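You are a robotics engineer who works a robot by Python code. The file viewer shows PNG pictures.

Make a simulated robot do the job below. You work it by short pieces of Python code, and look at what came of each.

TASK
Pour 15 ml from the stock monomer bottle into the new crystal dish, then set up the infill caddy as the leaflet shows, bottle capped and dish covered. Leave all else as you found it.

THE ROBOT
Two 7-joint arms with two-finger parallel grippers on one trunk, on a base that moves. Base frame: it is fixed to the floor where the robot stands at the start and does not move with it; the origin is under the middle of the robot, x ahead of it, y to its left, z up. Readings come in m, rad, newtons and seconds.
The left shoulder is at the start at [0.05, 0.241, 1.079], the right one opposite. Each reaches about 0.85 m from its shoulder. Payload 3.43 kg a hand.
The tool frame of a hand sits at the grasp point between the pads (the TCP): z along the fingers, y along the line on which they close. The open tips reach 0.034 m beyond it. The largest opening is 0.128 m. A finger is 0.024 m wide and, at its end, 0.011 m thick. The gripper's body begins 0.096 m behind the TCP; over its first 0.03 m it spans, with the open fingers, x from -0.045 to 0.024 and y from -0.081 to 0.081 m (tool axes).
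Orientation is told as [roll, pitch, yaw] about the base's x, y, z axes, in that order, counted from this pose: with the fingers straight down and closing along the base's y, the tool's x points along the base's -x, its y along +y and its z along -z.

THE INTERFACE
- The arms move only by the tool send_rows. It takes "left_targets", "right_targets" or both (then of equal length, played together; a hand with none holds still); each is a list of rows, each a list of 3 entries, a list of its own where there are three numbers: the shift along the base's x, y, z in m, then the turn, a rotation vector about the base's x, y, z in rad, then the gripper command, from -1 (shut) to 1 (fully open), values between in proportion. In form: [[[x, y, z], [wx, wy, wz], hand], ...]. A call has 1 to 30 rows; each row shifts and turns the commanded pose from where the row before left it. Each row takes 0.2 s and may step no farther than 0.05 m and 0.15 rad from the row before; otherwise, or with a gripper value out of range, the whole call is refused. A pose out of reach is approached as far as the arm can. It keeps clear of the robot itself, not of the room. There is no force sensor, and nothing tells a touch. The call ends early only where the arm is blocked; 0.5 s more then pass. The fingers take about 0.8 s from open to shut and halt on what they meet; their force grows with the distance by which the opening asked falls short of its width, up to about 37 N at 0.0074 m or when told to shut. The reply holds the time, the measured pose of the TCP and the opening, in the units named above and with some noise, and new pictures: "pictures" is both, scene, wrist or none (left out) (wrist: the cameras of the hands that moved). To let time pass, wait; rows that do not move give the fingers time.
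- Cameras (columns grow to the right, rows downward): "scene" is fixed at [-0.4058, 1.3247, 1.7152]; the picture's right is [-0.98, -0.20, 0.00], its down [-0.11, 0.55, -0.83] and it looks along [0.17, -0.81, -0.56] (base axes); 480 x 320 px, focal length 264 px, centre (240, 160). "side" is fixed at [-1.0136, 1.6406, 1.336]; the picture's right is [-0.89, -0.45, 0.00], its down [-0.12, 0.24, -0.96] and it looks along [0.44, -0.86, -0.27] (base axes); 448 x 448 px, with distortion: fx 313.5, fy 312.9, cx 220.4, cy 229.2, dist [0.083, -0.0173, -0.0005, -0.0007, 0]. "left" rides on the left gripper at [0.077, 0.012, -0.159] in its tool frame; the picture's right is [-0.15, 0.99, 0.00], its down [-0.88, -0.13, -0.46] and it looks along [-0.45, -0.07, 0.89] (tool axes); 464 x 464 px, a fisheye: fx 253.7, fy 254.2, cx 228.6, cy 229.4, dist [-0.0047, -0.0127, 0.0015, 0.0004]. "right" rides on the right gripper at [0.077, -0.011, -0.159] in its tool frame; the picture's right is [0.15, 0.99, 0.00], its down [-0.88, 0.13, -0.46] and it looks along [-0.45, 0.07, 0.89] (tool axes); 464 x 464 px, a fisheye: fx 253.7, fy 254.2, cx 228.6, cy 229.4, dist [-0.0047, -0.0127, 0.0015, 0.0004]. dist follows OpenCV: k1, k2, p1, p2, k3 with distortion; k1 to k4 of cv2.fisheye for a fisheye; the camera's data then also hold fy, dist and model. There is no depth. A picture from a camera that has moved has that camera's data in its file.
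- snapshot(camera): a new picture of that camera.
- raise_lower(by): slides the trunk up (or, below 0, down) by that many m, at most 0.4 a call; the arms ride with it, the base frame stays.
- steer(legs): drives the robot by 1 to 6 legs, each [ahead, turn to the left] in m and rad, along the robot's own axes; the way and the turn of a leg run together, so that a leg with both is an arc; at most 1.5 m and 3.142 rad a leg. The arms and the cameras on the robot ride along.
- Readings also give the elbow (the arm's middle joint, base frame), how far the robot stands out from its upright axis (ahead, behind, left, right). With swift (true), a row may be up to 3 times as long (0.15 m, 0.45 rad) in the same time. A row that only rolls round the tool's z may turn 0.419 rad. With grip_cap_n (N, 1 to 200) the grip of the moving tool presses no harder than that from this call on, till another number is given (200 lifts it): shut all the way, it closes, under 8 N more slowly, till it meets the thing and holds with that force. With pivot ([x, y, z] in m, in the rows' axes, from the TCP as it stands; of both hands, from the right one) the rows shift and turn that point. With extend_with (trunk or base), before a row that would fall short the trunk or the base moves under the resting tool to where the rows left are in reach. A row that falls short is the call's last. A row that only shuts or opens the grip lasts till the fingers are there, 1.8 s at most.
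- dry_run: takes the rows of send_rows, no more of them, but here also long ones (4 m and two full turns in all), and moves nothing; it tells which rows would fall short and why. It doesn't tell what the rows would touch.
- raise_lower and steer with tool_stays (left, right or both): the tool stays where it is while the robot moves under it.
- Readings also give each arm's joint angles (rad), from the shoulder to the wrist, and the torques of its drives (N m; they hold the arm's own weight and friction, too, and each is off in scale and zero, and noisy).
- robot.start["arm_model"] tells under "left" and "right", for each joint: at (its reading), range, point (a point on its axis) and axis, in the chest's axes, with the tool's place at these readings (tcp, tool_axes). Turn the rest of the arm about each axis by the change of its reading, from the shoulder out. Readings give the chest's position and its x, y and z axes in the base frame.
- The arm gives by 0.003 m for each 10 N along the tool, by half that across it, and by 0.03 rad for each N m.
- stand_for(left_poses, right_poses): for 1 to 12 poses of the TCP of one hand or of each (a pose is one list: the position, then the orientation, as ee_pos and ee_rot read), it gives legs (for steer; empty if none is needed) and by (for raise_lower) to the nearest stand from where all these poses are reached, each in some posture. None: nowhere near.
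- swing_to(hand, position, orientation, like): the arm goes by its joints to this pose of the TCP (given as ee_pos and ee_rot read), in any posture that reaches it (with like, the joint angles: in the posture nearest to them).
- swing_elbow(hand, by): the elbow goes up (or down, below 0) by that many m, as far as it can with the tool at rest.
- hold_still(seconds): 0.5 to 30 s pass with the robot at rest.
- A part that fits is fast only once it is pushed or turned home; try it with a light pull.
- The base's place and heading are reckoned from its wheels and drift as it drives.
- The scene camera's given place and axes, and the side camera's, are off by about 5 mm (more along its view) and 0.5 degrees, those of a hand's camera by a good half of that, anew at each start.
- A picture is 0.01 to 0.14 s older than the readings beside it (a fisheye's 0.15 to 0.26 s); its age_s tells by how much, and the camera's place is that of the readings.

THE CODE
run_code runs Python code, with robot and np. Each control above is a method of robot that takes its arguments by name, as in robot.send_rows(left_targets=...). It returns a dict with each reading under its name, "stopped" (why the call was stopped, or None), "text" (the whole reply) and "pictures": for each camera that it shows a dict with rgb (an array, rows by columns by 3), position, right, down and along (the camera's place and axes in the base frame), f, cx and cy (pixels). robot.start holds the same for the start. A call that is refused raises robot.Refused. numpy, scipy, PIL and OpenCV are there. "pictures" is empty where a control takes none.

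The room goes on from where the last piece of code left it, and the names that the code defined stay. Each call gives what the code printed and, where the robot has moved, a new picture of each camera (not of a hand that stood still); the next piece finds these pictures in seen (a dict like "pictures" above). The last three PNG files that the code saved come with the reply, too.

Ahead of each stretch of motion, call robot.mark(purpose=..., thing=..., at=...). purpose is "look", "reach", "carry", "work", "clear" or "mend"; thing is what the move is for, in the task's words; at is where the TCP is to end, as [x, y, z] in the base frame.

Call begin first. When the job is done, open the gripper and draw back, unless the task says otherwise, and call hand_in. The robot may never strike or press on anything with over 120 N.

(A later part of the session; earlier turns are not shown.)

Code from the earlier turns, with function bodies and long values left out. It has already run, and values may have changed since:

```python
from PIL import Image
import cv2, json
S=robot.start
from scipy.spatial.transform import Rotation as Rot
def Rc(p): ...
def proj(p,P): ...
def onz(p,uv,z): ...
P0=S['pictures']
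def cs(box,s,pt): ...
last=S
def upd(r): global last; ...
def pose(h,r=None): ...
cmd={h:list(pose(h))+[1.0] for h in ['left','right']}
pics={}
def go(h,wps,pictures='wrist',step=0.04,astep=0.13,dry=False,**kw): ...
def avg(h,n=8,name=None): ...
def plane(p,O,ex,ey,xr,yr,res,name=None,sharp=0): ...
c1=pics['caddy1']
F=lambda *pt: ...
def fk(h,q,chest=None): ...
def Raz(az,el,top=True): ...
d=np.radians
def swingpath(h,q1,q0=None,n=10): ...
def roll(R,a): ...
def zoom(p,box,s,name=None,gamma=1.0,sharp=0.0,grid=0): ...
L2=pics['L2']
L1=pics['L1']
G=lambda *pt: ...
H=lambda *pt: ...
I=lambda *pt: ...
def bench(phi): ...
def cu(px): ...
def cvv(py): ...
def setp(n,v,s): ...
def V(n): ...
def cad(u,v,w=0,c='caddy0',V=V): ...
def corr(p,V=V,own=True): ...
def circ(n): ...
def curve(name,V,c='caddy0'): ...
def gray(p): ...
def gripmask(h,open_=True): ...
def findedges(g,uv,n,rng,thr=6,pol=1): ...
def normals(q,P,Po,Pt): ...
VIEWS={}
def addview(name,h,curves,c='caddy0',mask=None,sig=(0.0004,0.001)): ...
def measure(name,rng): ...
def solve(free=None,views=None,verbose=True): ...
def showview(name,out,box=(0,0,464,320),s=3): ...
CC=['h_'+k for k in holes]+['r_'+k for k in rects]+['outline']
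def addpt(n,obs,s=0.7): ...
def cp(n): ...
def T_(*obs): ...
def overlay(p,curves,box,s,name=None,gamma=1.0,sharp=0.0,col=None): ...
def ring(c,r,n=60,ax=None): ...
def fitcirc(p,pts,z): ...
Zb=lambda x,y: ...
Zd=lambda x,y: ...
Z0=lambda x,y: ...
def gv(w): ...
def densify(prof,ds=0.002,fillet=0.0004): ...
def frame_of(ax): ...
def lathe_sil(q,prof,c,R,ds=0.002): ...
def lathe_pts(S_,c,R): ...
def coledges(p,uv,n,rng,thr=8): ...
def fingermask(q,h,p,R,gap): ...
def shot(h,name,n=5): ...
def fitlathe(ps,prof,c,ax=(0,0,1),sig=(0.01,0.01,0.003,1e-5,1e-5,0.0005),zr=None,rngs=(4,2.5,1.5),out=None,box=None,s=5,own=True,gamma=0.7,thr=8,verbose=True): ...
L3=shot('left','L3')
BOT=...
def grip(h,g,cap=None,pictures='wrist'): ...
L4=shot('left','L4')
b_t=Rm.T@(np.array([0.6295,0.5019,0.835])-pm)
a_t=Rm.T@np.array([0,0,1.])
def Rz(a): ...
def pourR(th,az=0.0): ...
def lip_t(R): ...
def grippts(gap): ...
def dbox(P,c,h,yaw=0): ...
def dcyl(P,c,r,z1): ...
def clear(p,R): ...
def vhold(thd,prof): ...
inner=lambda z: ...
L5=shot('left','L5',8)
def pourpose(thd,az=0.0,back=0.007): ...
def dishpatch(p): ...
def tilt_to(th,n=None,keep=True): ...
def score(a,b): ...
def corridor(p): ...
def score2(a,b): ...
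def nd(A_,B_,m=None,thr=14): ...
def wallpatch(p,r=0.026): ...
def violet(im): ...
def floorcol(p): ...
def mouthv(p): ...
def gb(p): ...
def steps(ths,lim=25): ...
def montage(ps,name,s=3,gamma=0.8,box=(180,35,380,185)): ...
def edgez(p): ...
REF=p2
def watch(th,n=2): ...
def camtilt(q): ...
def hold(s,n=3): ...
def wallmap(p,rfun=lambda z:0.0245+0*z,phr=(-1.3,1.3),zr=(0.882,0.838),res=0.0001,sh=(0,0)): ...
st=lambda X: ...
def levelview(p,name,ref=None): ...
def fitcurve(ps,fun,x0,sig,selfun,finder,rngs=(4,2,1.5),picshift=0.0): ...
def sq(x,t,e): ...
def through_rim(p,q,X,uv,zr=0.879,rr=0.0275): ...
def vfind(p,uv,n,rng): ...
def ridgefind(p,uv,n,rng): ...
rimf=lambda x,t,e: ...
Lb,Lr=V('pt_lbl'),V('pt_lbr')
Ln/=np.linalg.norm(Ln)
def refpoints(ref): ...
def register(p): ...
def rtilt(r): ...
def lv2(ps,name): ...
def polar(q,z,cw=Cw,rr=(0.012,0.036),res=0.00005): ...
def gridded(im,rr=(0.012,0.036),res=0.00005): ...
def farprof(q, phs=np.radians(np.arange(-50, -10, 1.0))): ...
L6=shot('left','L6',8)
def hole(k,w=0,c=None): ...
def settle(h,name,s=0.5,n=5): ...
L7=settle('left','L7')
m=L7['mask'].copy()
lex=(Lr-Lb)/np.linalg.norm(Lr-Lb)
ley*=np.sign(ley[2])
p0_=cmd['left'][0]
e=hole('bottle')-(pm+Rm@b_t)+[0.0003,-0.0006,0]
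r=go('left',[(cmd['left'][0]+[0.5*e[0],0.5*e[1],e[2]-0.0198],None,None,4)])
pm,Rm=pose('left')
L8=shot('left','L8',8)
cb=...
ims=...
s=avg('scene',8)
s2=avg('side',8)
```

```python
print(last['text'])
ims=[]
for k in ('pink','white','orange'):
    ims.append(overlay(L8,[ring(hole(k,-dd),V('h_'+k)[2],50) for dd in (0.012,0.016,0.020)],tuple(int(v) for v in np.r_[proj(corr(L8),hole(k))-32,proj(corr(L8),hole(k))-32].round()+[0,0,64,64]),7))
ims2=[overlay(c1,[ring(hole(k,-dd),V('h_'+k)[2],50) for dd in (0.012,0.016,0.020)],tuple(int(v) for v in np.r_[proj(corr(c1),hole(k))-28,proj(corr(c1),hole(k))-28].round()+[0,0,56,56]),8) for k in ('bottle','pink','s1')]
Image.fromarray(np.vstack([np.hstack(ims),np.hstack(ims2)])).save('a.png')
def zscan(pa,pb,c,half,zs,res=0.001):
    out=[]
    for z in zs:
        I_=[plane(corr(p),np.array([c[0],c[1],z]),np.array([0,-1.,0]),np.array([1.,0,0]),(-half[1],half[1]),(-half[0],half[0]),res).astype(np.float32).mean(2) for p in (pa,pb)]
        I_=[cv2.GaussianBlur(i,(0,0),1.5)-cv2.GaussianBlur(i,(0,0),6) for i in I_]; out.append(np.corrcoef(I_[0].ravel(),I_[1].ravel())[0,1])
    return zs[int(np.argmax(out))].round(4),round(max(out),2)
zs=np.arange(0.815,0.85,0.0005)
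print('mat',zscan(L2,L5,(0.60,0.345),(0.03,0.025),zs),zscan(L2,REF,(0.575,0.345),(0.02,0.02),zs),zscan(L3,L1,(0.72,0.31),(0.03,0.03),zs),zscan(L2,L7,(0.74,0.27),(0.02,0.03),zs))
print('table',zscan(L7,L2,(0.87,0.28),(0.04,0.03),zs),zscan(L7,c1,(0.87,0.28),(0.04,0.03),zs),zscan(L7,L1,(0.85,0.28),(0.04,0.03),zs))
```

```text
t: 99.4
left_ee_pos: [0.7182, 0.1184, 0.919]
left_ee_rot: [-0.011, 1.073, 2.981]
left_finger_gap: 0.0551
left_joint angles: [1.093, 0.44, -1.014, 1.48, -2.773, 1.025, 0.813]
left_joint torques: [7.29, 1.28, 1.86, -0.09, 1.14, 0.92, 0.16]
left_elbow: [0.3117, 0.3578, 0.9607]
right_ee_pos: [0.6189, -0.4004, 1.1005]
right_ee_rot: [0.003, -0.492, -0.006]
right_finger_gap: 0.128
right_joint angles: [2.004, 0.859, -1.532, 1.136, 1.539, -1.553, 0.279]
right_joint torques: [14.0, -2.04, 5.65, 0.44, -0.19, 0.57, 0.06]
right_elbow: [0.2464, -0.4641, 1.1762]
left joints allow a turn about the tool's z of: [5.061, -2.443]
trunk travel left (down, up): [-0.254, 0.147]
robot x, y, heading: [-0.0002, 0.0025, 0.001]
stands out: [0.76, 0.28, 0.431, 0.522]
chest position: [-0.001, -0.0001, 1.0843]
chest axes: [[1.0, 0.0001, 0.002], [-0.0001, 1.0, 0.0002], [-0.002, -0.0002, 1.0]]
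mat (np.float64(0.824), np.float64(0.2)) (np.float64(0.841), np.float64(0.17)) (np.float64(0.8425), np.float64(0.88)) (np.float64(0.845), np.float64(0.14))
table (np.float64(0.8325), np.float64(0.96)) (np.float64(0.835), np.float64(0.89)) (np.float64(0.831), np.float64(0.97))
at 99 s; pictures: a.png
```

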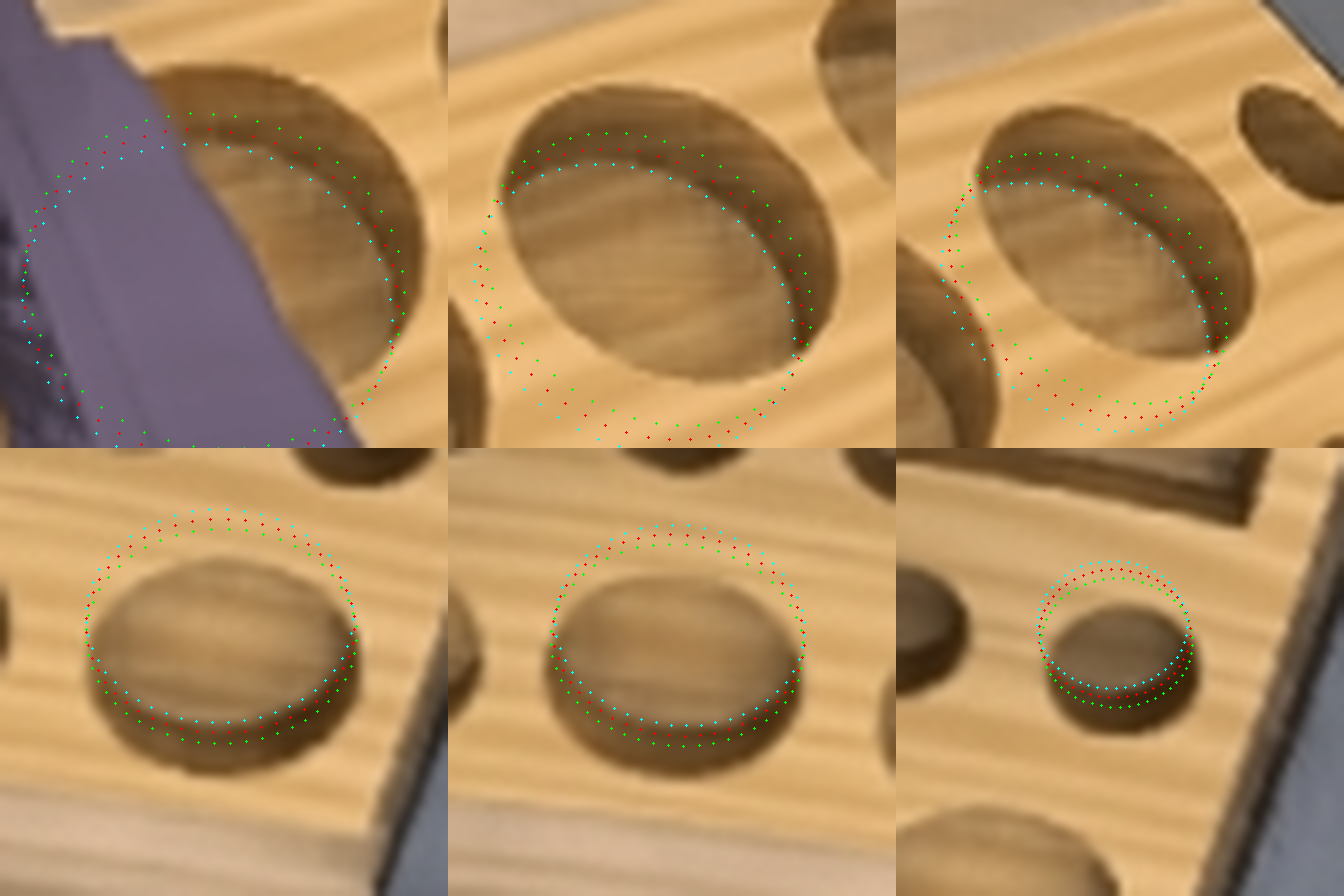

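```python
r=go('left',[(cmd['left'][0]+[0.001,0,-0.007],None,None,3)])
pm,Rm=pose('left'); print('base-hole',(pm+Rm@b_t-hole('bottle'))*1000,r['left_joint torques'])
```

```text
left at [0.7177 0.1182 0.9187] err [-5.2  0.1 17.5] rot err [ 0.003 -0.035 -0.002] gap 0.0551 q [1.087, 0.438, -1.014, 1.482, -2.786, 1.019, 0.817] t 100.1
base-hole [ 0.1348 -1.6124 -9.6383] [1.94, 0.97, -1.42, -1.93, 2.04, 1.36, 0.27]
at 100 s; pictures: scene, side
```

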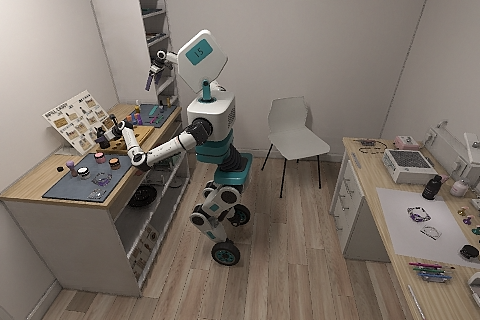

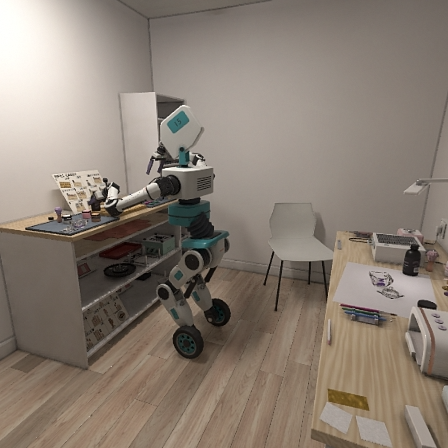

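```python
P,T,pts,axs=fk('left',last['left_joint angles'])
J=np.vstack([np.cross(axs,P-pts).T,axs.T])
for dt in (np.array(last['left_joint torques'])-np.array([7.29, 1.28, 1.86, -0.09, 1.14, 0.92, 0.16]),):
    Wt=np.diag(1/np.array([0.4,0.4,0.3,0.3,0.07,0.07,0.05]))
    w=np.linalg.lstsq(Wt@J.T,-Wt@dt,rcond=None)[0]; print('F',w[:3],'M',w[3:],'offset',np.cross(w[:3],w[3:])/(w[:3]@w[:3]))
print(P,pts.round(3))
L9=shot('left','L9',6)
cb,ab,dr=fitlathe([L9],BOT,L9['tcp']+L9['R']@b_t,ax=L9['R']@a_t,sig=(0.003,0.003,0.003,0.02,0.02,0.0002),zr=[(0.03,0.2)])
Rn=shot('right','R2',10)
zoom(Rn,(360,130,464,260),8,'a.png',gamma=0.7,sharp=0.4)
zoom(L9,(140,120,340,310),5,'b.png',gamma=0.6)
```

```text
F [-2.3003  1.5724  9.6937] M [0.2291 0.6889 0.0031] offset [-0.0656  0.0219 -0.0191]
[0.7193 0.1181 0.92  ] [[0.048 0.177 1.084]
 [0.048 0.242 1.084]
 [0.123 0.281 1.045]
 [0.309 0.358 0.961]
 [0.384 0.298 0.977]
 [0.513 0.149 1.031]
 [0.561 0.142 1.005]]
lathe c [0.7203 0.1177 0.8486] ax [ 0.015 -0.     1.   ] dr 0.15 sd mm [0.7 0.2 0.8 1.7 8.2 0.2] n 70 med px 0.32
at 100 s; pictures: a.png, b.png
```

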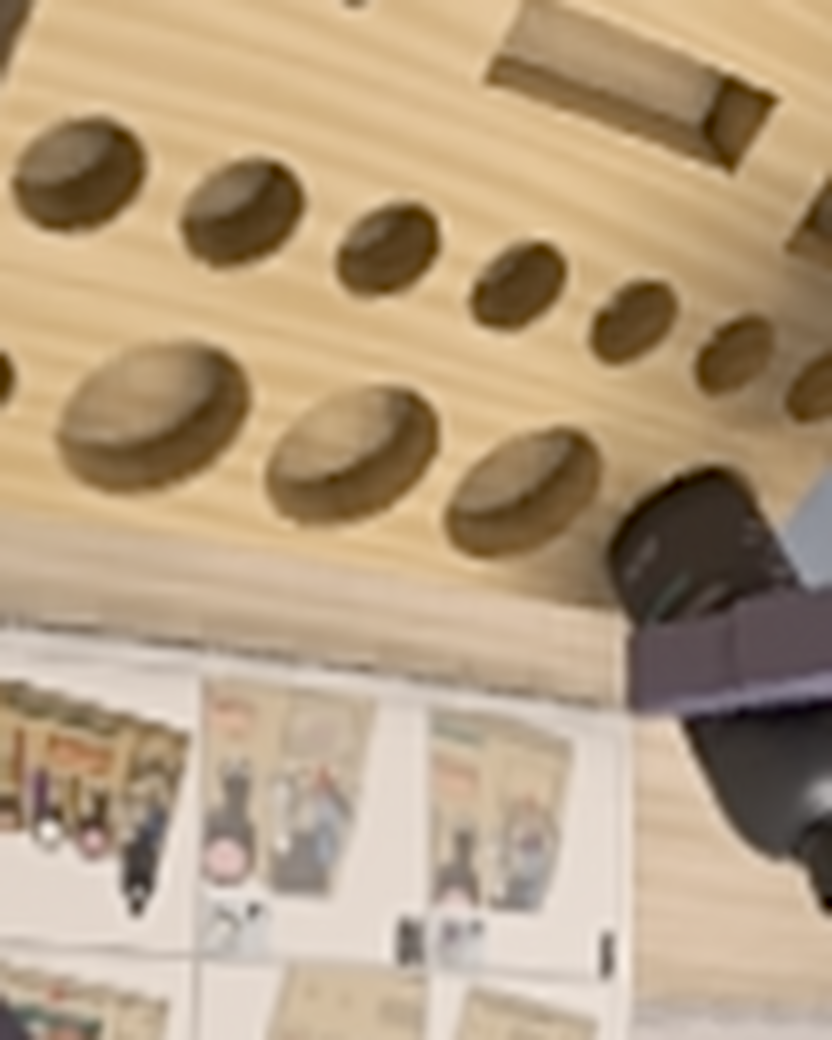

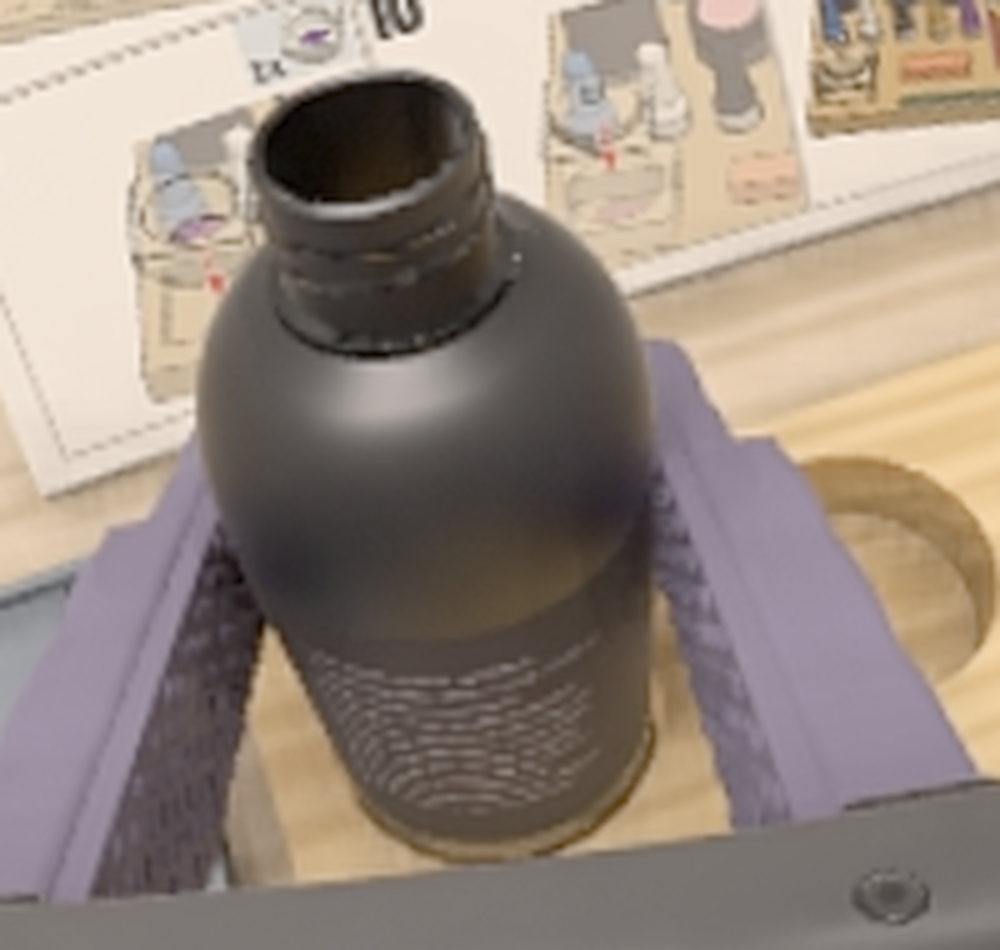

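```python
r=go('left',[(cmd['left'][0]+[-0.001,0,0.017],None,None,3)])
print(r['left_joint torques'])
r=grip('left',gv(0.066))
L10=settle('left','L10')
cb,ab,dr=fitlathe([L10],BOT,hole('bottle',-0.015),sig=(0.001,0.001,0.006,0.01,0.01,0.0002),zr=[(0.03,0.2)],rngs=(6,4,2,1.5),out='a.png')
print((cb-hole('bottle'))*1000)
```

```text
left at [0.7206 0.1179 0.9208] err [-1.3 -0.2  2.6] rot err [ 0.004 -0.003 -0.001] gap 0.0551 q [1.108, 0.431, -1.012, 1.47, -2.745, 1.047, 0.798] t 101.0
[15.15, -1.03, 6.09, 2.37, -0.22, -0.55, 0.07]
left grip 0.0661 None [0.721, 0.1177, 0.919] t 101.8
lathe c [0.7197 0.1189 0.844 ] ax [-0.011 -0.004  1.   ] dr 0.23 sd mm [0.5 0.1 0.7 1.5 6.2 0.2] n 69 med px 0.19
[ -1.9389   0.1707 -14.224 ]
at 102 s; pictures: scene, left, side, a.png
```

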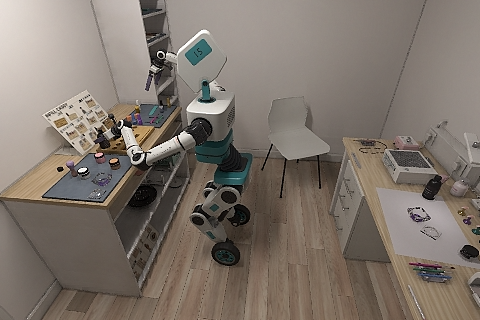

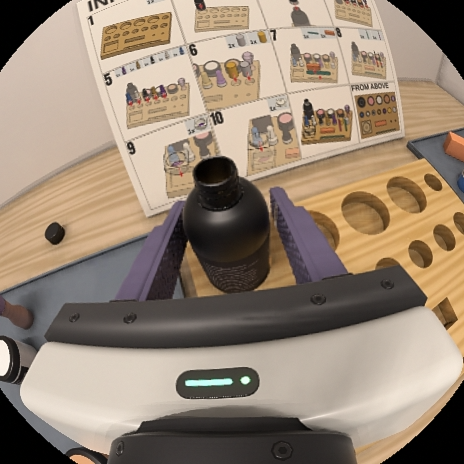

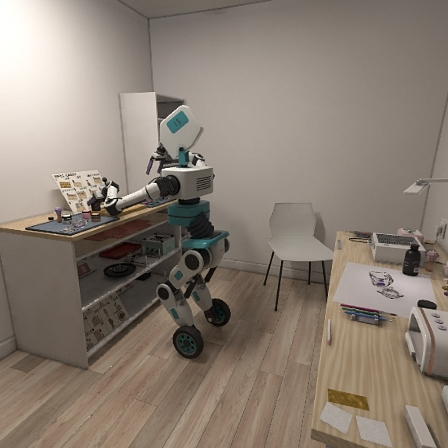

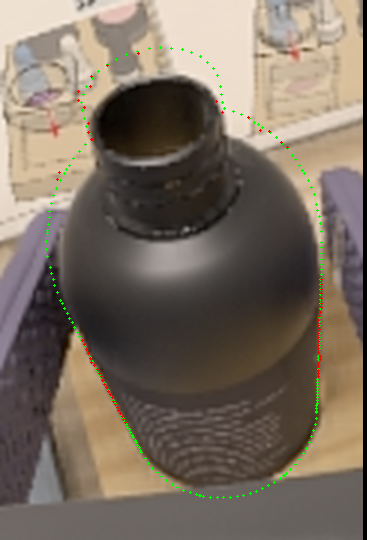

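```python
addview('L10','left',CC+['disc_white'],mask=L10['mask'].copy(),sig=(0.0005,0.0015)); VIEWS['L10']['mask'][150:300,175:280]=0
for rng in (3,1.5):
    measure('L10',rng); solve(free=['pic_L10'],views=['L10'],verbose=False)
print(V('pic_L10')*1000)
cb,ab,dr=fitlathe([L10],BOT,hole('bottle',-0.022),sig=(0.001,0.001,0.004,0.005,0.005,0.0002),zr=[(0.03,0.2)],rngs=(5,3,2,1.5),out='a.png')
print((cb-hole('bottle'))*1000)
CAP=[(0,0),(0.0135,0),(0.0135,0.014),(0.0125,0.015),(0,0.015)]
cc_,_,dr=fitlathe([L7,L10,c1,pics['leaf1']],CAP,[0.848,0.366,0.832],sig=(0.005,0.005,0.002,1e-5,1e-5,0.002),out='b.png',gamma=0.45)
```

```text
[-0.4636 -0.7277  0.6007  2.622  -1.6124 -0.5214]
lathe c [0.7204 0.1192 0.836 ] ax [ 0.003 -0.002  1.   ] dr 0.22 sd mm [0.4 0.1 0.6 1.1 3.9 0.1] n 102 med px 0.21
[ -1.262    0.5259 -22.2067]
lathe c [0.8448 0.364  0.8295] ax [-0. -0.  1.] dr 1.49 sd mm [0.8 0.9 0.9 0.  0.  0.1] n 221 med px 0.34
at 102 s; pictures: a.png, b.png
```

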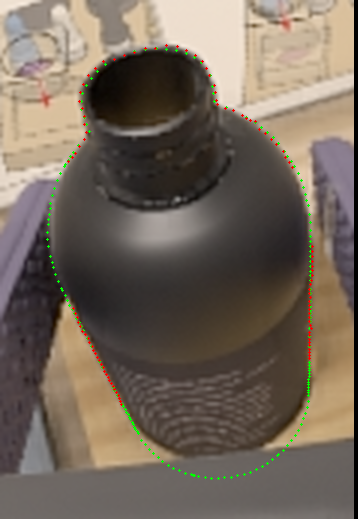

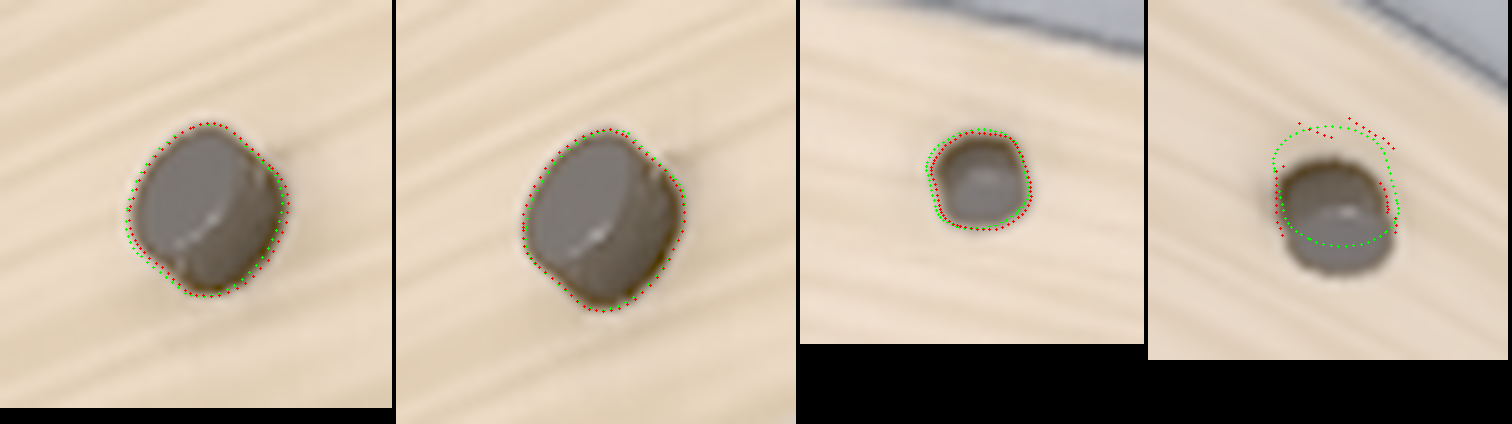

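```python
R0_=lambda *pt:(pics['R0'],cs((0,0),3,pt))
ims=[zoom(pics['L0'],(0,0,232,170),3,gamma=0.8),zoom(pics['R0'],(120,0,352,170),3,gamma=0.8)]
Image.fromarray(np.hstack(ims)).save('a.png')
print('bench top edge',[onz(cp('R0'),R0_(*a_)[1],0.832).round(3) for a_ in ((100,600),(650,610),(1295,660))])
print('plinth',[onz(cp('R0'),R0_(*a_)[1],z).round(3) for a_ in ((290,447),(980,468)) for z in (0.0,0.08)])
print('knee',[onz(cp('R0'),R0_(*a_)[1],z).round(3) for a_ in ((555,228),(790,262)) for z in (0.3,0.36,0.42)])
print('belly',[onz(cp('R0'),R0_(*a_)[1],z).round(3) for a_ in ((650,70),) for z in (0.75,0.85,0.95)])
plane(corr(L7),Lb,lex,ley,(0.2,0.32),(0.17,0.26),0.00015,'b.png',0.7)
plane(corr(pics['leaf1']),Lb,lex,ley,(0.2,0.32),(0.17,0.29),0.0002,'c.png',0.7)
```

```text
bench top edge [array([ 0.502, -0.378,  0.832]), array([0.461, 0.04 , 0.832]), array([0.412, 0.55 , 0.832])]
plinth [array([ 0.559, -0.646, -0.   ]), array([ 0.542, -0.603,  0.08 ]), array([0.433, 0.575, 0.   ]), array([0.424, 0.541, 0.08 ])]
knee [array([ 0.187, -0.14 ,  0.3  ]), array([ 0.194, -0.129,  0.36 ]), array([ 0.2  , -0.118,  0.42 ]), array([0.191, 0.148, 0.3  ]), array([0.197, 0.141, 0.36 ]), array([0.203, 0.134, 0.42 ])]
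belly [array([ 0.117, -0.014,  0.75 ]), array([ 0.151, -0.004,  0.85 ]), array([0.185, 0.006, 0.95 ])]
at 102 s; pictures: a.png, b.png, c.png
```

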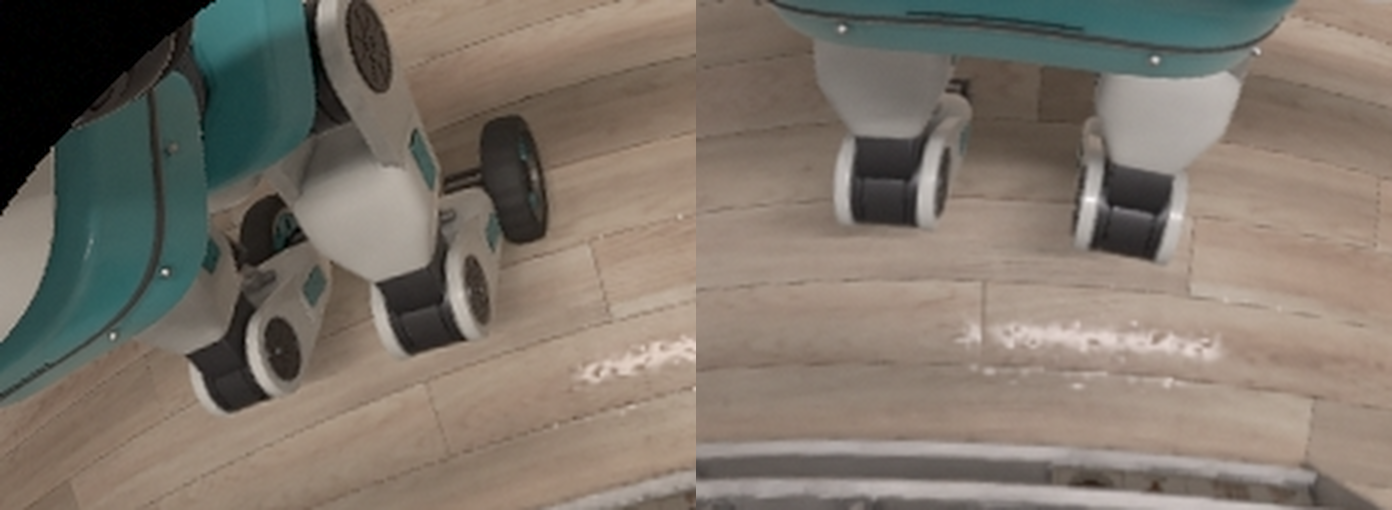

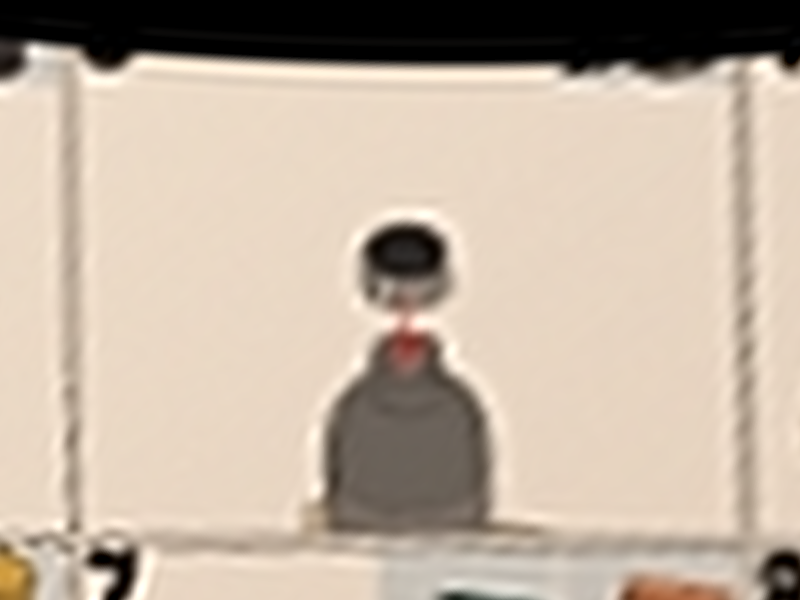

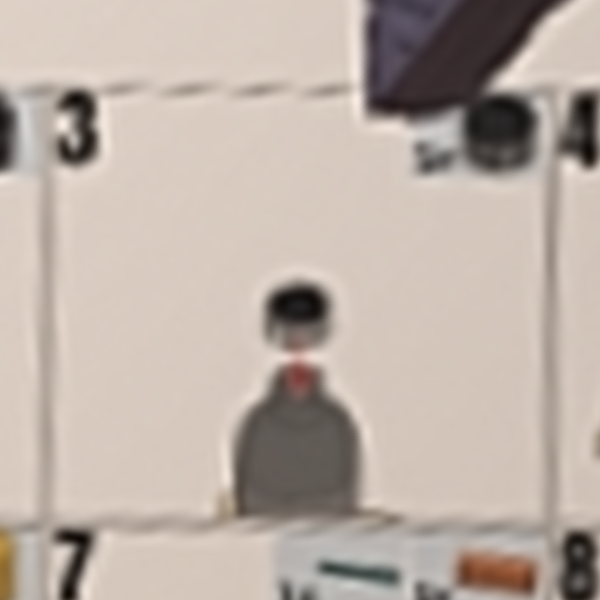

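```python
p0_,R0c,_=cmd['left']
robot.mark(purpose='clear',thing='stock monomer bottle',at=[0.64,0.34,0.97])
r=go('left',[(p0_-0.07*R0c[:,2],None,gv(0.085)),((0.63,0.25,0.98),Raz(0.0,d(55)),gv(0.075)),((0.64,0.35,0.97),Raz(0.15,d(76)),gv(0.065))],step=0.035,astep=0.11)
robot.mark(purpose='reach',thing='bottle cap',at=[0.845,0.364,0.87])
r=upd(robot.raise_lower(by=0.08)); print(r['stopped'],r['chest position'])
r=upd(robot.steer(legs=[[0.19,0.03]])); print(r['text'])
for h in ('left','right'): cmd[h]=list(pose(h))+[cmd[h][2]]
```

```text
left at [0.6379 0.3525 0.9682] err [-2.1  2.5 -1.8] rot err [ 0.001 -0.004 -0.002] gap 0.0651 q [1.48, 0.595, -0.902, 1.007, -2.105, 1.808, 0.393] t 105.7
None [0.0012, 0.0001, 1.1607]
t: 109.2
left_ee_pos: [0.8157, 0.3724, 1.0495]
left_ee_rot: [-0.001, 0.247, -2.966]
left_finger_gap: 0.0651
left_joint angles: [1.48, 0.59, -0.894, 1.0, -2.114, 1.813, 0.389]
left_joint torques: [16.85, 0.5, 5.07, 2.59, -0.03, -0.21, 0.06]
left_elbow: [0.4911, 0.4121, 1.1485]
right_ee_pos: [0.8193, -0.3796, 1.1791]
right_ee_rot: [-0.001, -0.486, 0.026]
right_finger_gap: 0.128
right_joint angles: [2.007, 0.852, -1.527, 1.126, 1.538, -1.56, 0.276]
right_joint torques: [14.8, -2.35, 5.73, 0.16, -0.16, 0.48, 0.06]
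right_elbow: [0.4493, -0.4519, 1.2553]
trunk travel left (down, up): [-0.332, 0.069]
robot x, y, heading: [0.1892, 0.0009, 0.028]
stands out: [0.694, 0.28, 0.471, 0.521]
chest position: [0.1876, 0.0016, 1.1611]
chest axes: [[0.9996, 0.0287, 0.0003], [-0.0287, 0.9996, 0.0], [-0.0003, 0.0, 1.0]]
at 109 s; pictures: scene, right, left, side
```

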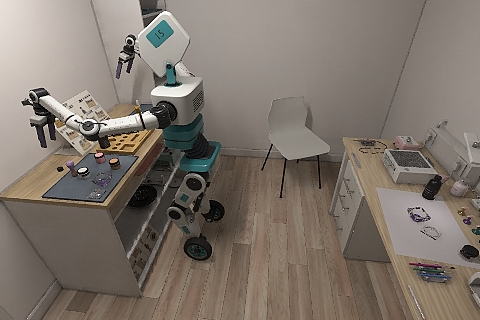

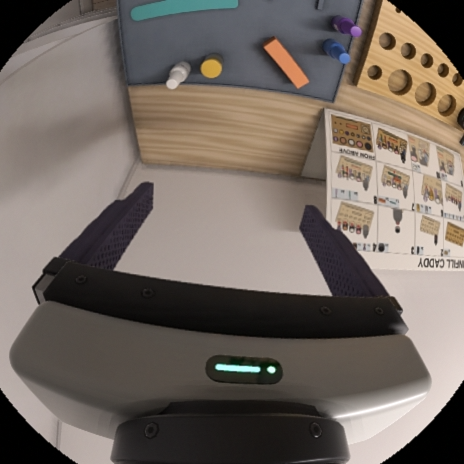

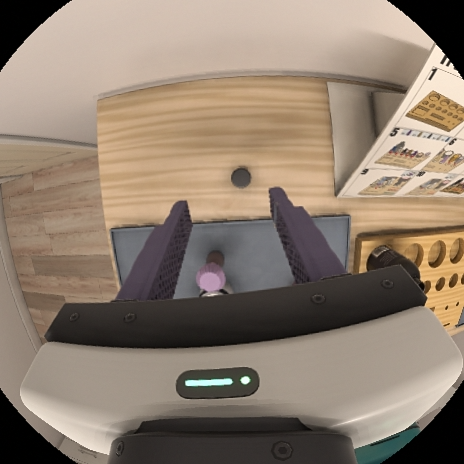

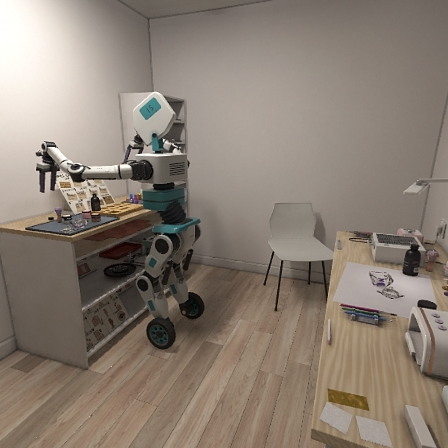

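```python
L11=settle('left','L11'); R3=shot('right','R3')
setp('caddy1',V('caddy0'),[1,1,0.002,1]); CUR='caddy1'
mL=L11['mask'].copy(); mL[238:300,362:428]=0
addview('L11','left',[c for c in CC if c!='h_bottle'],c='caddy1',mask=mL); addview('R3','right',[c for c in CC if c not in('h_bottle','outline')],c='caddy1',mask=R3['mask'])
for rng in (4,3,1.5,1.2):
    for vn in ('L11','R3'): measure(vn,rng)
    solve(free=['caddy1','pic_L11','pic_R3'],views=['L11','R3'],verbose=False)
sd=solve()
print(V('caddy0'),V('caddy1'),sd['caddy1']*1000,V('cam_left')*1000,V('cam_right')*1000,V('pic_L11')*1000,V('pic_R3')*1000,sep='\n')
def o2n(P,a='caddy0',b=None):
    A_,B_=V(a),V(b or CUR); return (np.array(P,float)-A_[:3])@Rz(B_[3]-A_[3]).T+B_[:3]
CAP=[(0,0),(0.0143,0),(0.0143,0.0135),(0.0133,0.0145),(0,0.0145)]
capo,_,dr=fitlathe([L7,L10,c1],CAP,[0.845,0.364,0.832],sig=(0.005,0.005,0.0007,1e-5,1e-5,0.002))
capc,_,dr=fitlathe([L11],CAP,o2n(capo),sig=(0.005,0.005,0.0005,1e-5,1e-5,0.002),out='b.png',gamma=0.45)
print(o2n(capo))
```

```text
{'caddy1': (566, 0.14), 'R1': (374, 0.15), 'R0': (114, 0.22), 'leaf1': (5, 0.57), 'L1': (298, 0.1), 'L2': (85, 0.1), 'L0': (22, 0.16), 'L3': (39, 0.08), 'L5': (68, 0.13), 'L6': (72, 0.12), 'L7': (150, 0.13), 'L8': (167, 0.13), 'L10': (156, 0.15), 'L11': (93, 0.14), 'R3': (149, 0.1), 'L2_pts': (10, 0.26), 'L1_pts': (8, 0.28), 'caddy1_pts': (14, 0.24), 'R1_pts': (10, 0.29), 'R0_pts': (6, 0.32), 'leaf1_pts': (6, 0.69)}
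[ 0.6539 -0.0151  0.8581  0.0968]
[ 0.6561 -0.0175  0.8589  0.0964]
[0.6925 0.7524 0.9186 2.0571]
[-0.8348  0.7723  1.0801  0.933   2.9113  2.6068]
[ 2.4149  1.1246 -3.4579 -6.0811  1.1315 -1.3631]
[ 0.0417 -0.0547  0.0482  0.3267 -0.1565 -0.2889]
[ 0.0421  0.008  -0.0512  0.0828  0.1026  0.11  ]
lathe c [0.8427 0.362  0.8318] ax [-0. -0.  1.] dr 0.63 sd mm [0.6 0.6 0.6 0.  0.  0.1] n 183 med px 0.28
lathe c [0.8449 0.361  0.8327] ax [ 0. -0.  1.] dr 0.62 sd mm [0.1 0.1 0.5 0.  0.  0.1] n 46 med px 0.12
[0.845  0.3595 0.8327]
at 110 s; pictures: scene, side, b.png
```

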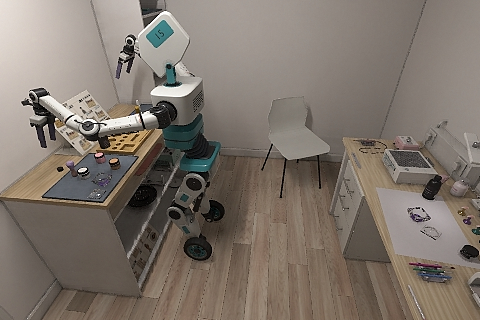

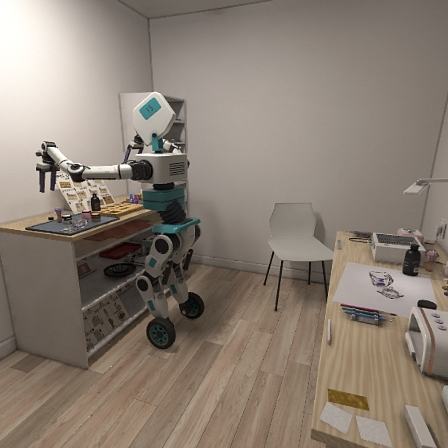

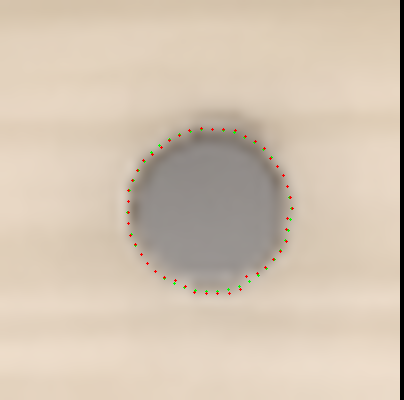

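```python
Rcap=Raz(0.19,d(78)); pc=np.array([0.845,0.3608,0.840])-0.0315*Rcap[:,2]
W=[(pc+[-0.004,0,0.04],Rcap,gv(0.052)),(pc,Rcap,gv(0.052),3)]
print(go('left',W,dry=True))
robot.mark(purpose='reach',thing='bottle cap',at=pc.tolist())
r=go('left',W,step=0.035)
print(r['left_joint torques'])
r=grip('left',-1,30)
L12=shot('left','L12')
CAP=[(0,0),(0.0148,0),(0.0148,0.0135),(0.0138,0.0145),(0,0.0145)]
zoom(L12,(180,160,280,250),8,'a.png',gamma=0.5)
```

```text
every row is in reach
left at [0.8403 0.3581 0.8697] err [ 1.7 -1.5 -1.1] rot err [ 0.002 -0.002 -0.005] gap 0.0521 q [1.234, 0.506, -0.97, 0.841, -2.155, 1.48, 0.374] t 111.8
[17.42, 1.42, 4.49, 2.51, -0.05, -0.23, 0.01]
left grip 0.0284 None [0.8405, 0.3582, 0.8696] t 112.9
at 113 s; pictures: scene, left, side, a.png
```

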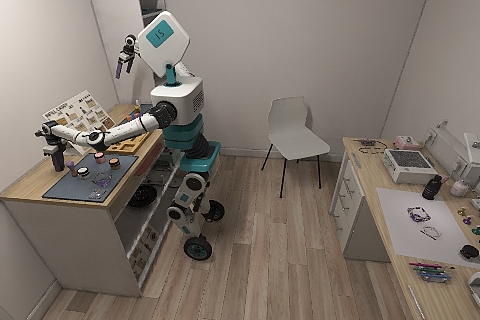

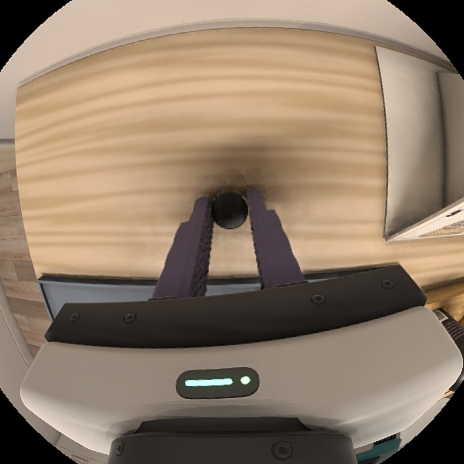

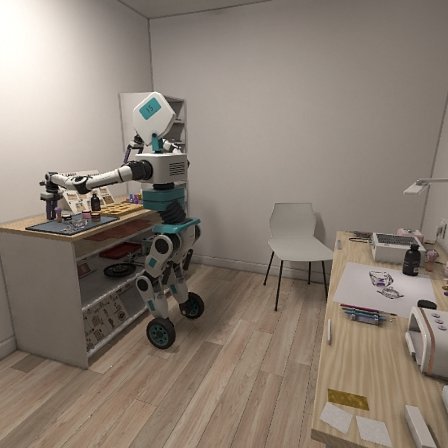

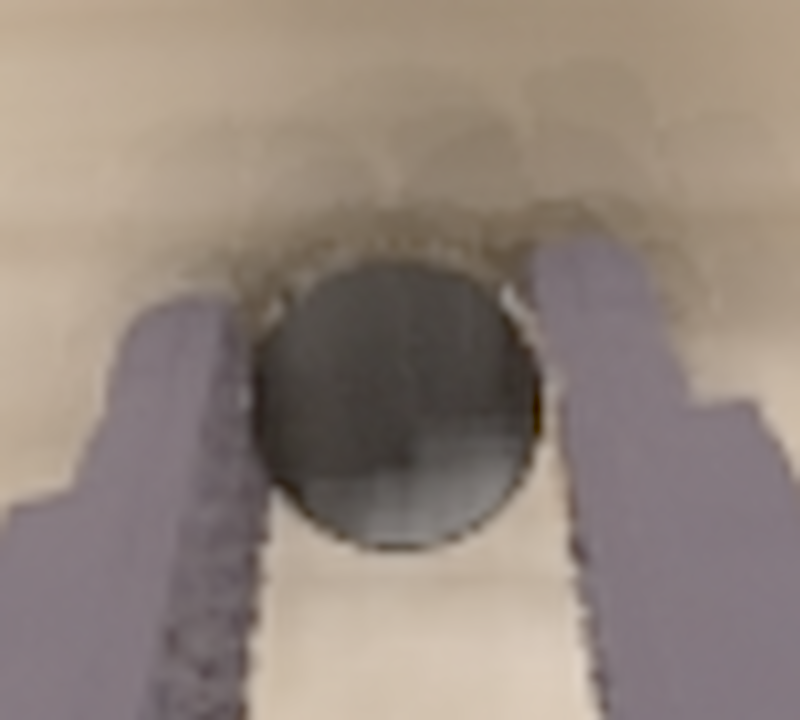

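```python
def inhand(p,c,ax): return p['R'].T@(c-p['tcp']),p['R'].T@np.array(ax,float)
Zc=lambda x,y:cs((180,160),8,(x,y))
print(fitcirc(L12,[Zc(253,400),Zc(280,492),Zc(340,540),Zc(400,551),Zc(480,524),Zc(530,462),Zc(542,405)],0.8465))
cc_,ax_,dr=fitlathe([L12],CAP,[0.845,0.3595,0.8325],sig=(0.003,0.003,0.0003,1e-5,1e-5,0.0003),rngs=(2.5,1.5))
cxy=fitcirc(L12,[Zc(253,400),Zc(280,492),Zc(340,540),Zc(400,551),Zc(480,524),Zc(530,462),Zc(542,405)],0.8465)[0]
cap_t,capa_t=inhand(L12,np.r_[cxy,0.8325],[0,0,1]); print(cap_t,capa_t)
mouth=o2n([0.7207,0.119,0.971]); print(mouth)
robot.mark(purpose='carry',thing='bottle cap',at=(mouth+[0,0,-0.012]-Rcap@cap_t).tolist())
Rc2=Raz(0.19,d(78))
r=go('left',[(cmd['left'][0]+[-0.005,0,0.05],None,None),((0.78,0.30,1.02),Rc2,None),((0.705,0.175,1.045),Rc2,None)],step=0.04)
L13=settle('left','L13')
m=L13['mask'].copy(); 
cb,ab,dr=fitlathe([L13],BOT,mouth-[0,0,0.135],sig=(0.002,0.002,0.0007,0.004,0.004,0.0002),zr=[(0.03,0.2)],out='a.png',gamma=0.5)
```

```text
(array([0.8447, 0.359 ]), np.float64(0.014091447946852948), np.float64(7.044143720033666e-05))
lathe c [0.8442 0.3592 0.8325] ax [ 0. -0.  1.] dr -0.51 sd mm [0.1 0.1 0.3 0.  0.  0.1] n 31 med px 0.38
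[-0.0036  0.0001  0.0372] [ 0.2104 -0.002  -0.9776]
[0.723  0.1166 0.9719]
left at [0.7065 0.1724 1.0431] err [ 1.5 -2.6 -1.9] rot err [-0.002 -0.003 -0.001] gap 0.0284 q [1.639, 0.569, -1.314, 1.627, -1.696, 1.784, 1.185] t 115.4
lathe c [0.7219 0.1158 0.8359] ax [ 0.007 -0.     1.   ] dr -0.83 sd mm [0.3 0.4 0.7 3.9 2.8 0.1] n 74 med px 0.22
at 116 s; pictures: scene, left, side, a.png
```

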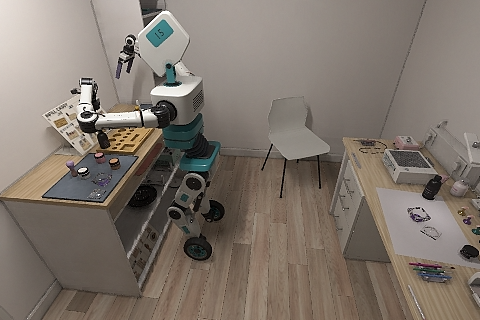

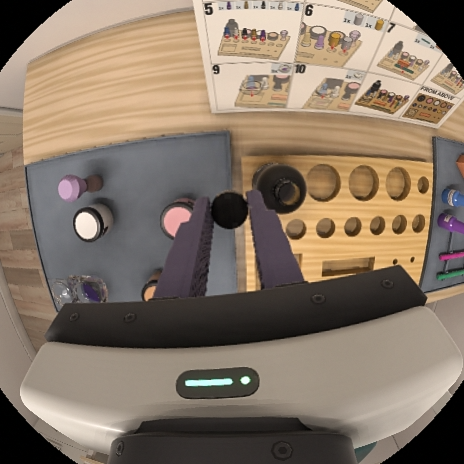

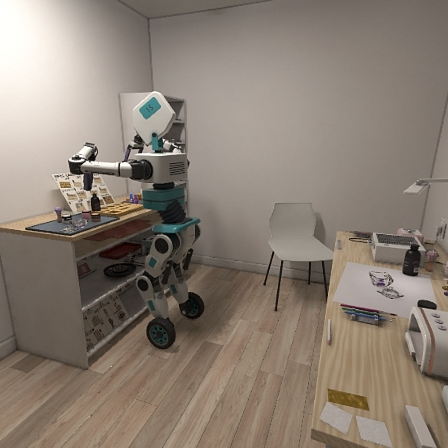

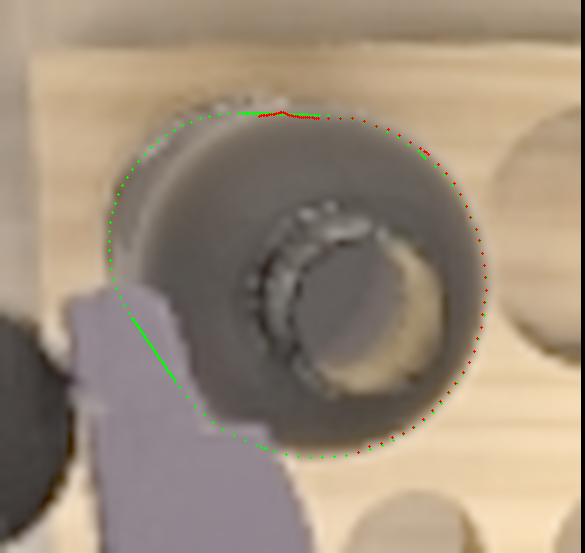

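```python
m=L13['mask'].copy(); cv2.circle(m,(280,188),30,0,-1); cv2.circle(m,(229,210),22,0,-1)
addview('L13','left',[c for c in CC if c!='h_bottle'],c='caddy1',mask=m,sig=(0.0005,0.0015))
for rng in (2.5,1.2):
    measure('L13',rng); sd=solve(verbose=False)
print(V('caddy1'),V('pic_L13')*1000,V('cam_left')*1000)
cb,ab,dr=fitlathe([L13],BOT,mouth-[0,0,0.135],sig=(0.002,0.002,0.0007,0.002,0.002,0.0002),zr=[(0.07,0.2)])
overlay(L13,[ring([0.7228,0.1162,0.9715],0.0105),ring([0.7228,0.1162,0.9715],0.012),ring(L13['tcp']+L13['R']@(cap_t+0.014*capa_t),0.0142)],(205,160,310,235),12,'a.png',gamma=0.45)
print(hole('bottle'))
```

```text
[ 0.6561 -0.0179  0.8582  0.0964] [-0.1862  0.0653 -0.2244  0.4998 -0.5319 -0.206 ] [-0.7435  0.9747  0.7153  1.4701  2.0404  2.3937]
lathe c [0.7227 0.1163 0.836 ] ax [ 0.001 -0.     1.   ] dr -0.74 sd mm [0.2 0.3 0.7 2.  2.  0.1] n 54 med px 0.27
[0.7236 0.1159 0.8582]
at 116 s; pictures: a.png
```

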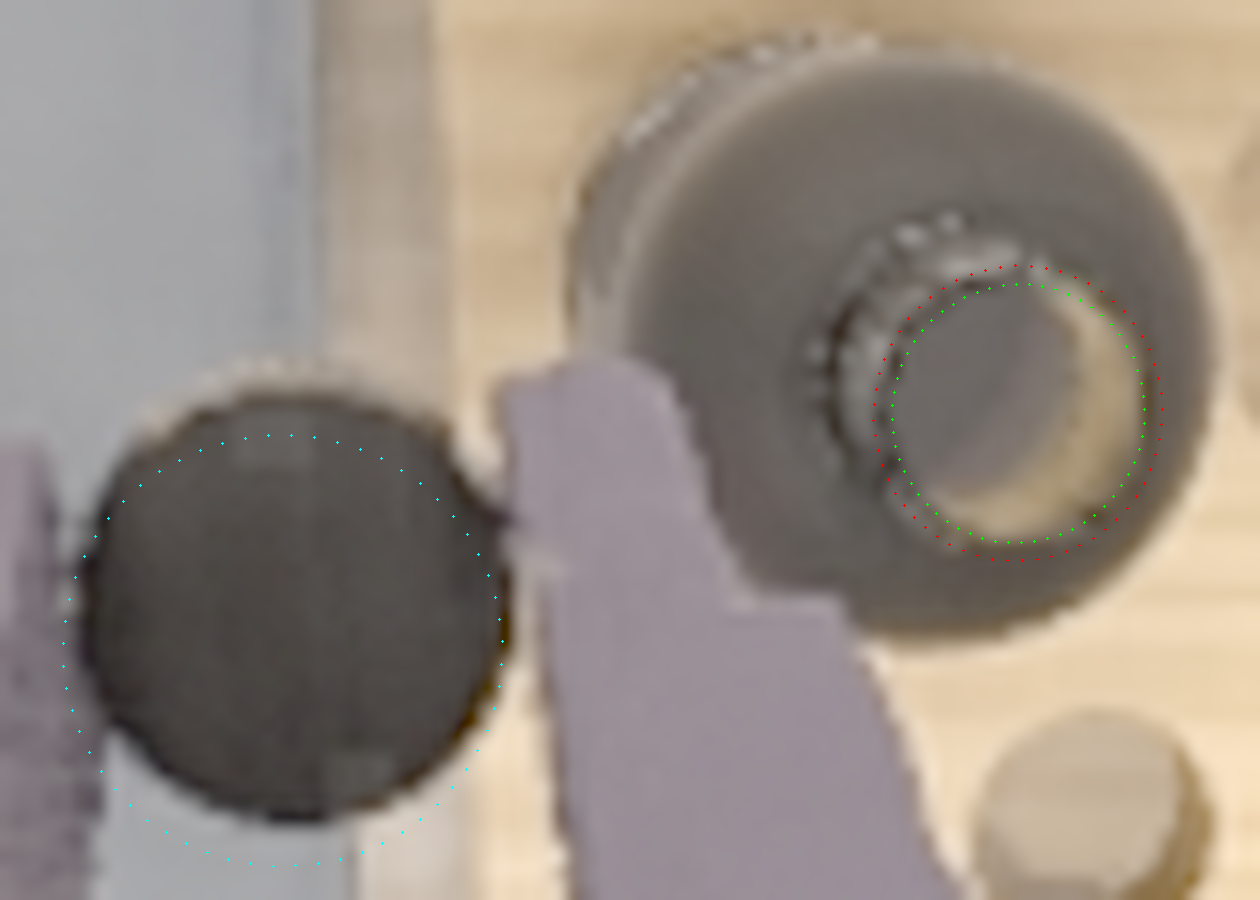

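```python
for n,p in list(pics.items()):
    if 'tcp' in p:
        print(n,(p['R'].T@(p['position']-p['tcp'])*1000).round(1),(Rot.from_matrix(p['R'].T@Rc(p)).as_rotvec()*1000).round(1))
for h in ('left','right'):
    pp,RR=pose(h,S); p=P0[h]; print(h,(RR.T@(p['position']-pp)*1000).round(1),(Rot.from_matrix(RR.T@Rc(p)).as_rotvec()*1000).round(1))
```

```text
L3 [  75.9   11.3 -157.9] [-349.7 -405.8 1683.5]
L4 [  76.1   12.2 -158.7] [-347.  -404.9 1682.6]
L5 [  76.5   14.1 -158.6] [-350.  -404.8 1684. ]
P78 [  78.1    9.6 -157.5] [-351.9 -404.7 1678.2]
P84 [  78.    12.6 -158.2] [-348.2 -405.6 1681.6]
P84b [  78.    12.6 -158.2] [-348.2 -405.6 1681.6]
L6 [  76.1   12.4 -158.9] [-347.6 -406.4 1680.2]
L7 [  75.4   10.4 -157.5] [-349.  -404.  1680.5]
L8 [  78.4   10.3 -157.4] [-350.7 -404.2 1681.8]
L9 [  77.9   11.3 -157.3] [-348.7 -404.6 1682.8]
R2 [  77.6  -12.  -158.6] [-386.4 -336.2 1393.1]
L10 [  76.1   12.  -158.6] [-349.  -405.2 1682.6]
L11 [  76.6   12.6 -156.3] [-349.3 -402.4 1682.3]
R3 [  77.   -12.3 -159.2] [-392.5 -336.4 1395.3]
L12 [  76.4   11.3 -159.5] [-349.5 -404.6 1682.7]
L13 [  78.1   12.9 -156.7] [-349.8 -407.  1678.8]
left [  78.     9.9 -158. ] [-347.4 -405.6 1681.9]
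right [  78.7  -12.1 -158.7] [-389.1 -335.6 1396. ]
at 116 s; pictures: none, as the robot has not moved
```

```python
MT={}
for h,c in (('left',[0.077,0.012,-0.1585]),('right',[0.077,-0.0115,-0.159])):
    Rs=[p['R'].T@Rc(p) for p in pics.values() if p.get('hand')==h and 'R' in p]+[pose(h,S)[1].T@Rc(P0[h])]
    MT[h]=(np.array(c),Rot.from_matrix(np.array(Rs)).mean().as_matrix())
def toolof(p,own=True):
    q=corr(p,own=own); h=p['hand']; dl=V('cam_'+h); t,Rm_=MT[h]
    tc=t+Rm_@dl[:3]; Rcm=Rm_@Rot.from_rotvec(dl[3:]).as_matrix()
    R=Rc(q)@Rcm.T; return q['position']-R@tc,R
def inhand(p,c,ax):
    t,R=toolof(p); return R.T@(np.array(c)-t),R.T@np.array(ax,float)
def shot(h,name,n=5):
    p=avg(h,n,name); p['hand']=h; p['name']=name; p['tcp'],p['R']=toolof(p,False); p['read']=pose(h); p['gap']=last[h+'_finger_gap']; p['cmd']=(cmd[h][0].copy(),cmd[h][1].copy())
    p['mask']=fingermask(corr(p),h,p['tcp'],p['R'],p['gap']); return p
cxy=fitcirc(L12,[Zc(253,400),Zc(280,492),Zc(340,540),Zc(400,551),Zc(480,524),Zc(530,462),Zc(542,405)],0.8465)[0]
cap_t,capa_t=inhand(L12,np.r_[cxy,0.8325],[0,0,1]); print(cap_t,capa_t)
print('true-cmd',(toolof(L13)[0]-cmd['left'][0])*1000)
mouth=np.array([0.723,0.1162,0.9712])
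tg=mouth+[0,0,0.005]-Rc2@cap_t
r=go('left',[(tg+[-0.002,0.004,0.018],Rc2,None,3),(tg,Rc2,None,2)])
L14=settle('left','L14')
def locate(p,curves=None,block=(),rngs=(3,1.5,1.2),sig=(0.0008,0.0017),show=None):
    m=p['mask'].copy()
    for uv,rad in block: cv2.circle(m,(int(uv[0]),int(uv[1])),int(rad),0,-1)
    addview(p['name'],p['hand'],curves or [c for c in CC if c not in FILLED],c=CUR,mask=m,sig=sig)
    for rng in rngs:
        measure(p['name'],rng); sd=solve(free=['pic_'+p['name']],views=[p['name']],verbose=(rng==rngs[-1]))
    t,R=toolof(p); print('pic corr',(V('pic_'+p['name'])*1000).round(1),'sd',(sd['pic_'+p['name']]*1000).round(1),'true-cmd',((t-p['cmd'][0])*1000).round(1),Rot.from_matrix(R@p['cmd'][1].T).as_rotvec().round(3))
    if show: showview(p['name'],show)
    return t,R
FILLED={'h_bottle'}
t,R=locate(L14,block=[((229,205),45)])
print('cap-mouth',(t+R@cap_t-mouth)*1000,R@capa_t)
overlay(L14,[ring(t+R@(cap_t+0.014*capa_t),0.0142),ring(mouth-[0,0,0.04],0.0283)],(175,150,290,260),8,'a.png',gamma=0.45)
```

```text
[-0.0031  0.0006  0.0382] [ 0.2105 -0.0014 -0.9776]
true-cmd [ 2.0769 -2.2182 -3.4527]
left at [0.7185 0.1148 1.0134] err [ 0.4 -1.1 -0.8] rot err [-0.003 -0.004 -0.005] gap 0.0282 q [1.602, 0.407, -1.358, 1.531, -1.756, 1.731, 1.248] t 117.3
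{'L14': (242, 0.14)}
pic corr [ 0.4 -1.3  0.7  2.1 -1.5 -1.6] sd [0.4 0.5 0.3 1.3 1.1 0.7] true-cmd [ 1.1 -1.1 -2.2] [-0.002 -0.003 -0.002]
cap-mouth [ 1.2548 -1.2262  2.7777] [-0.001   0.0038  1.    ]
at 118 s; pictures: scene, left, side, a.png
```

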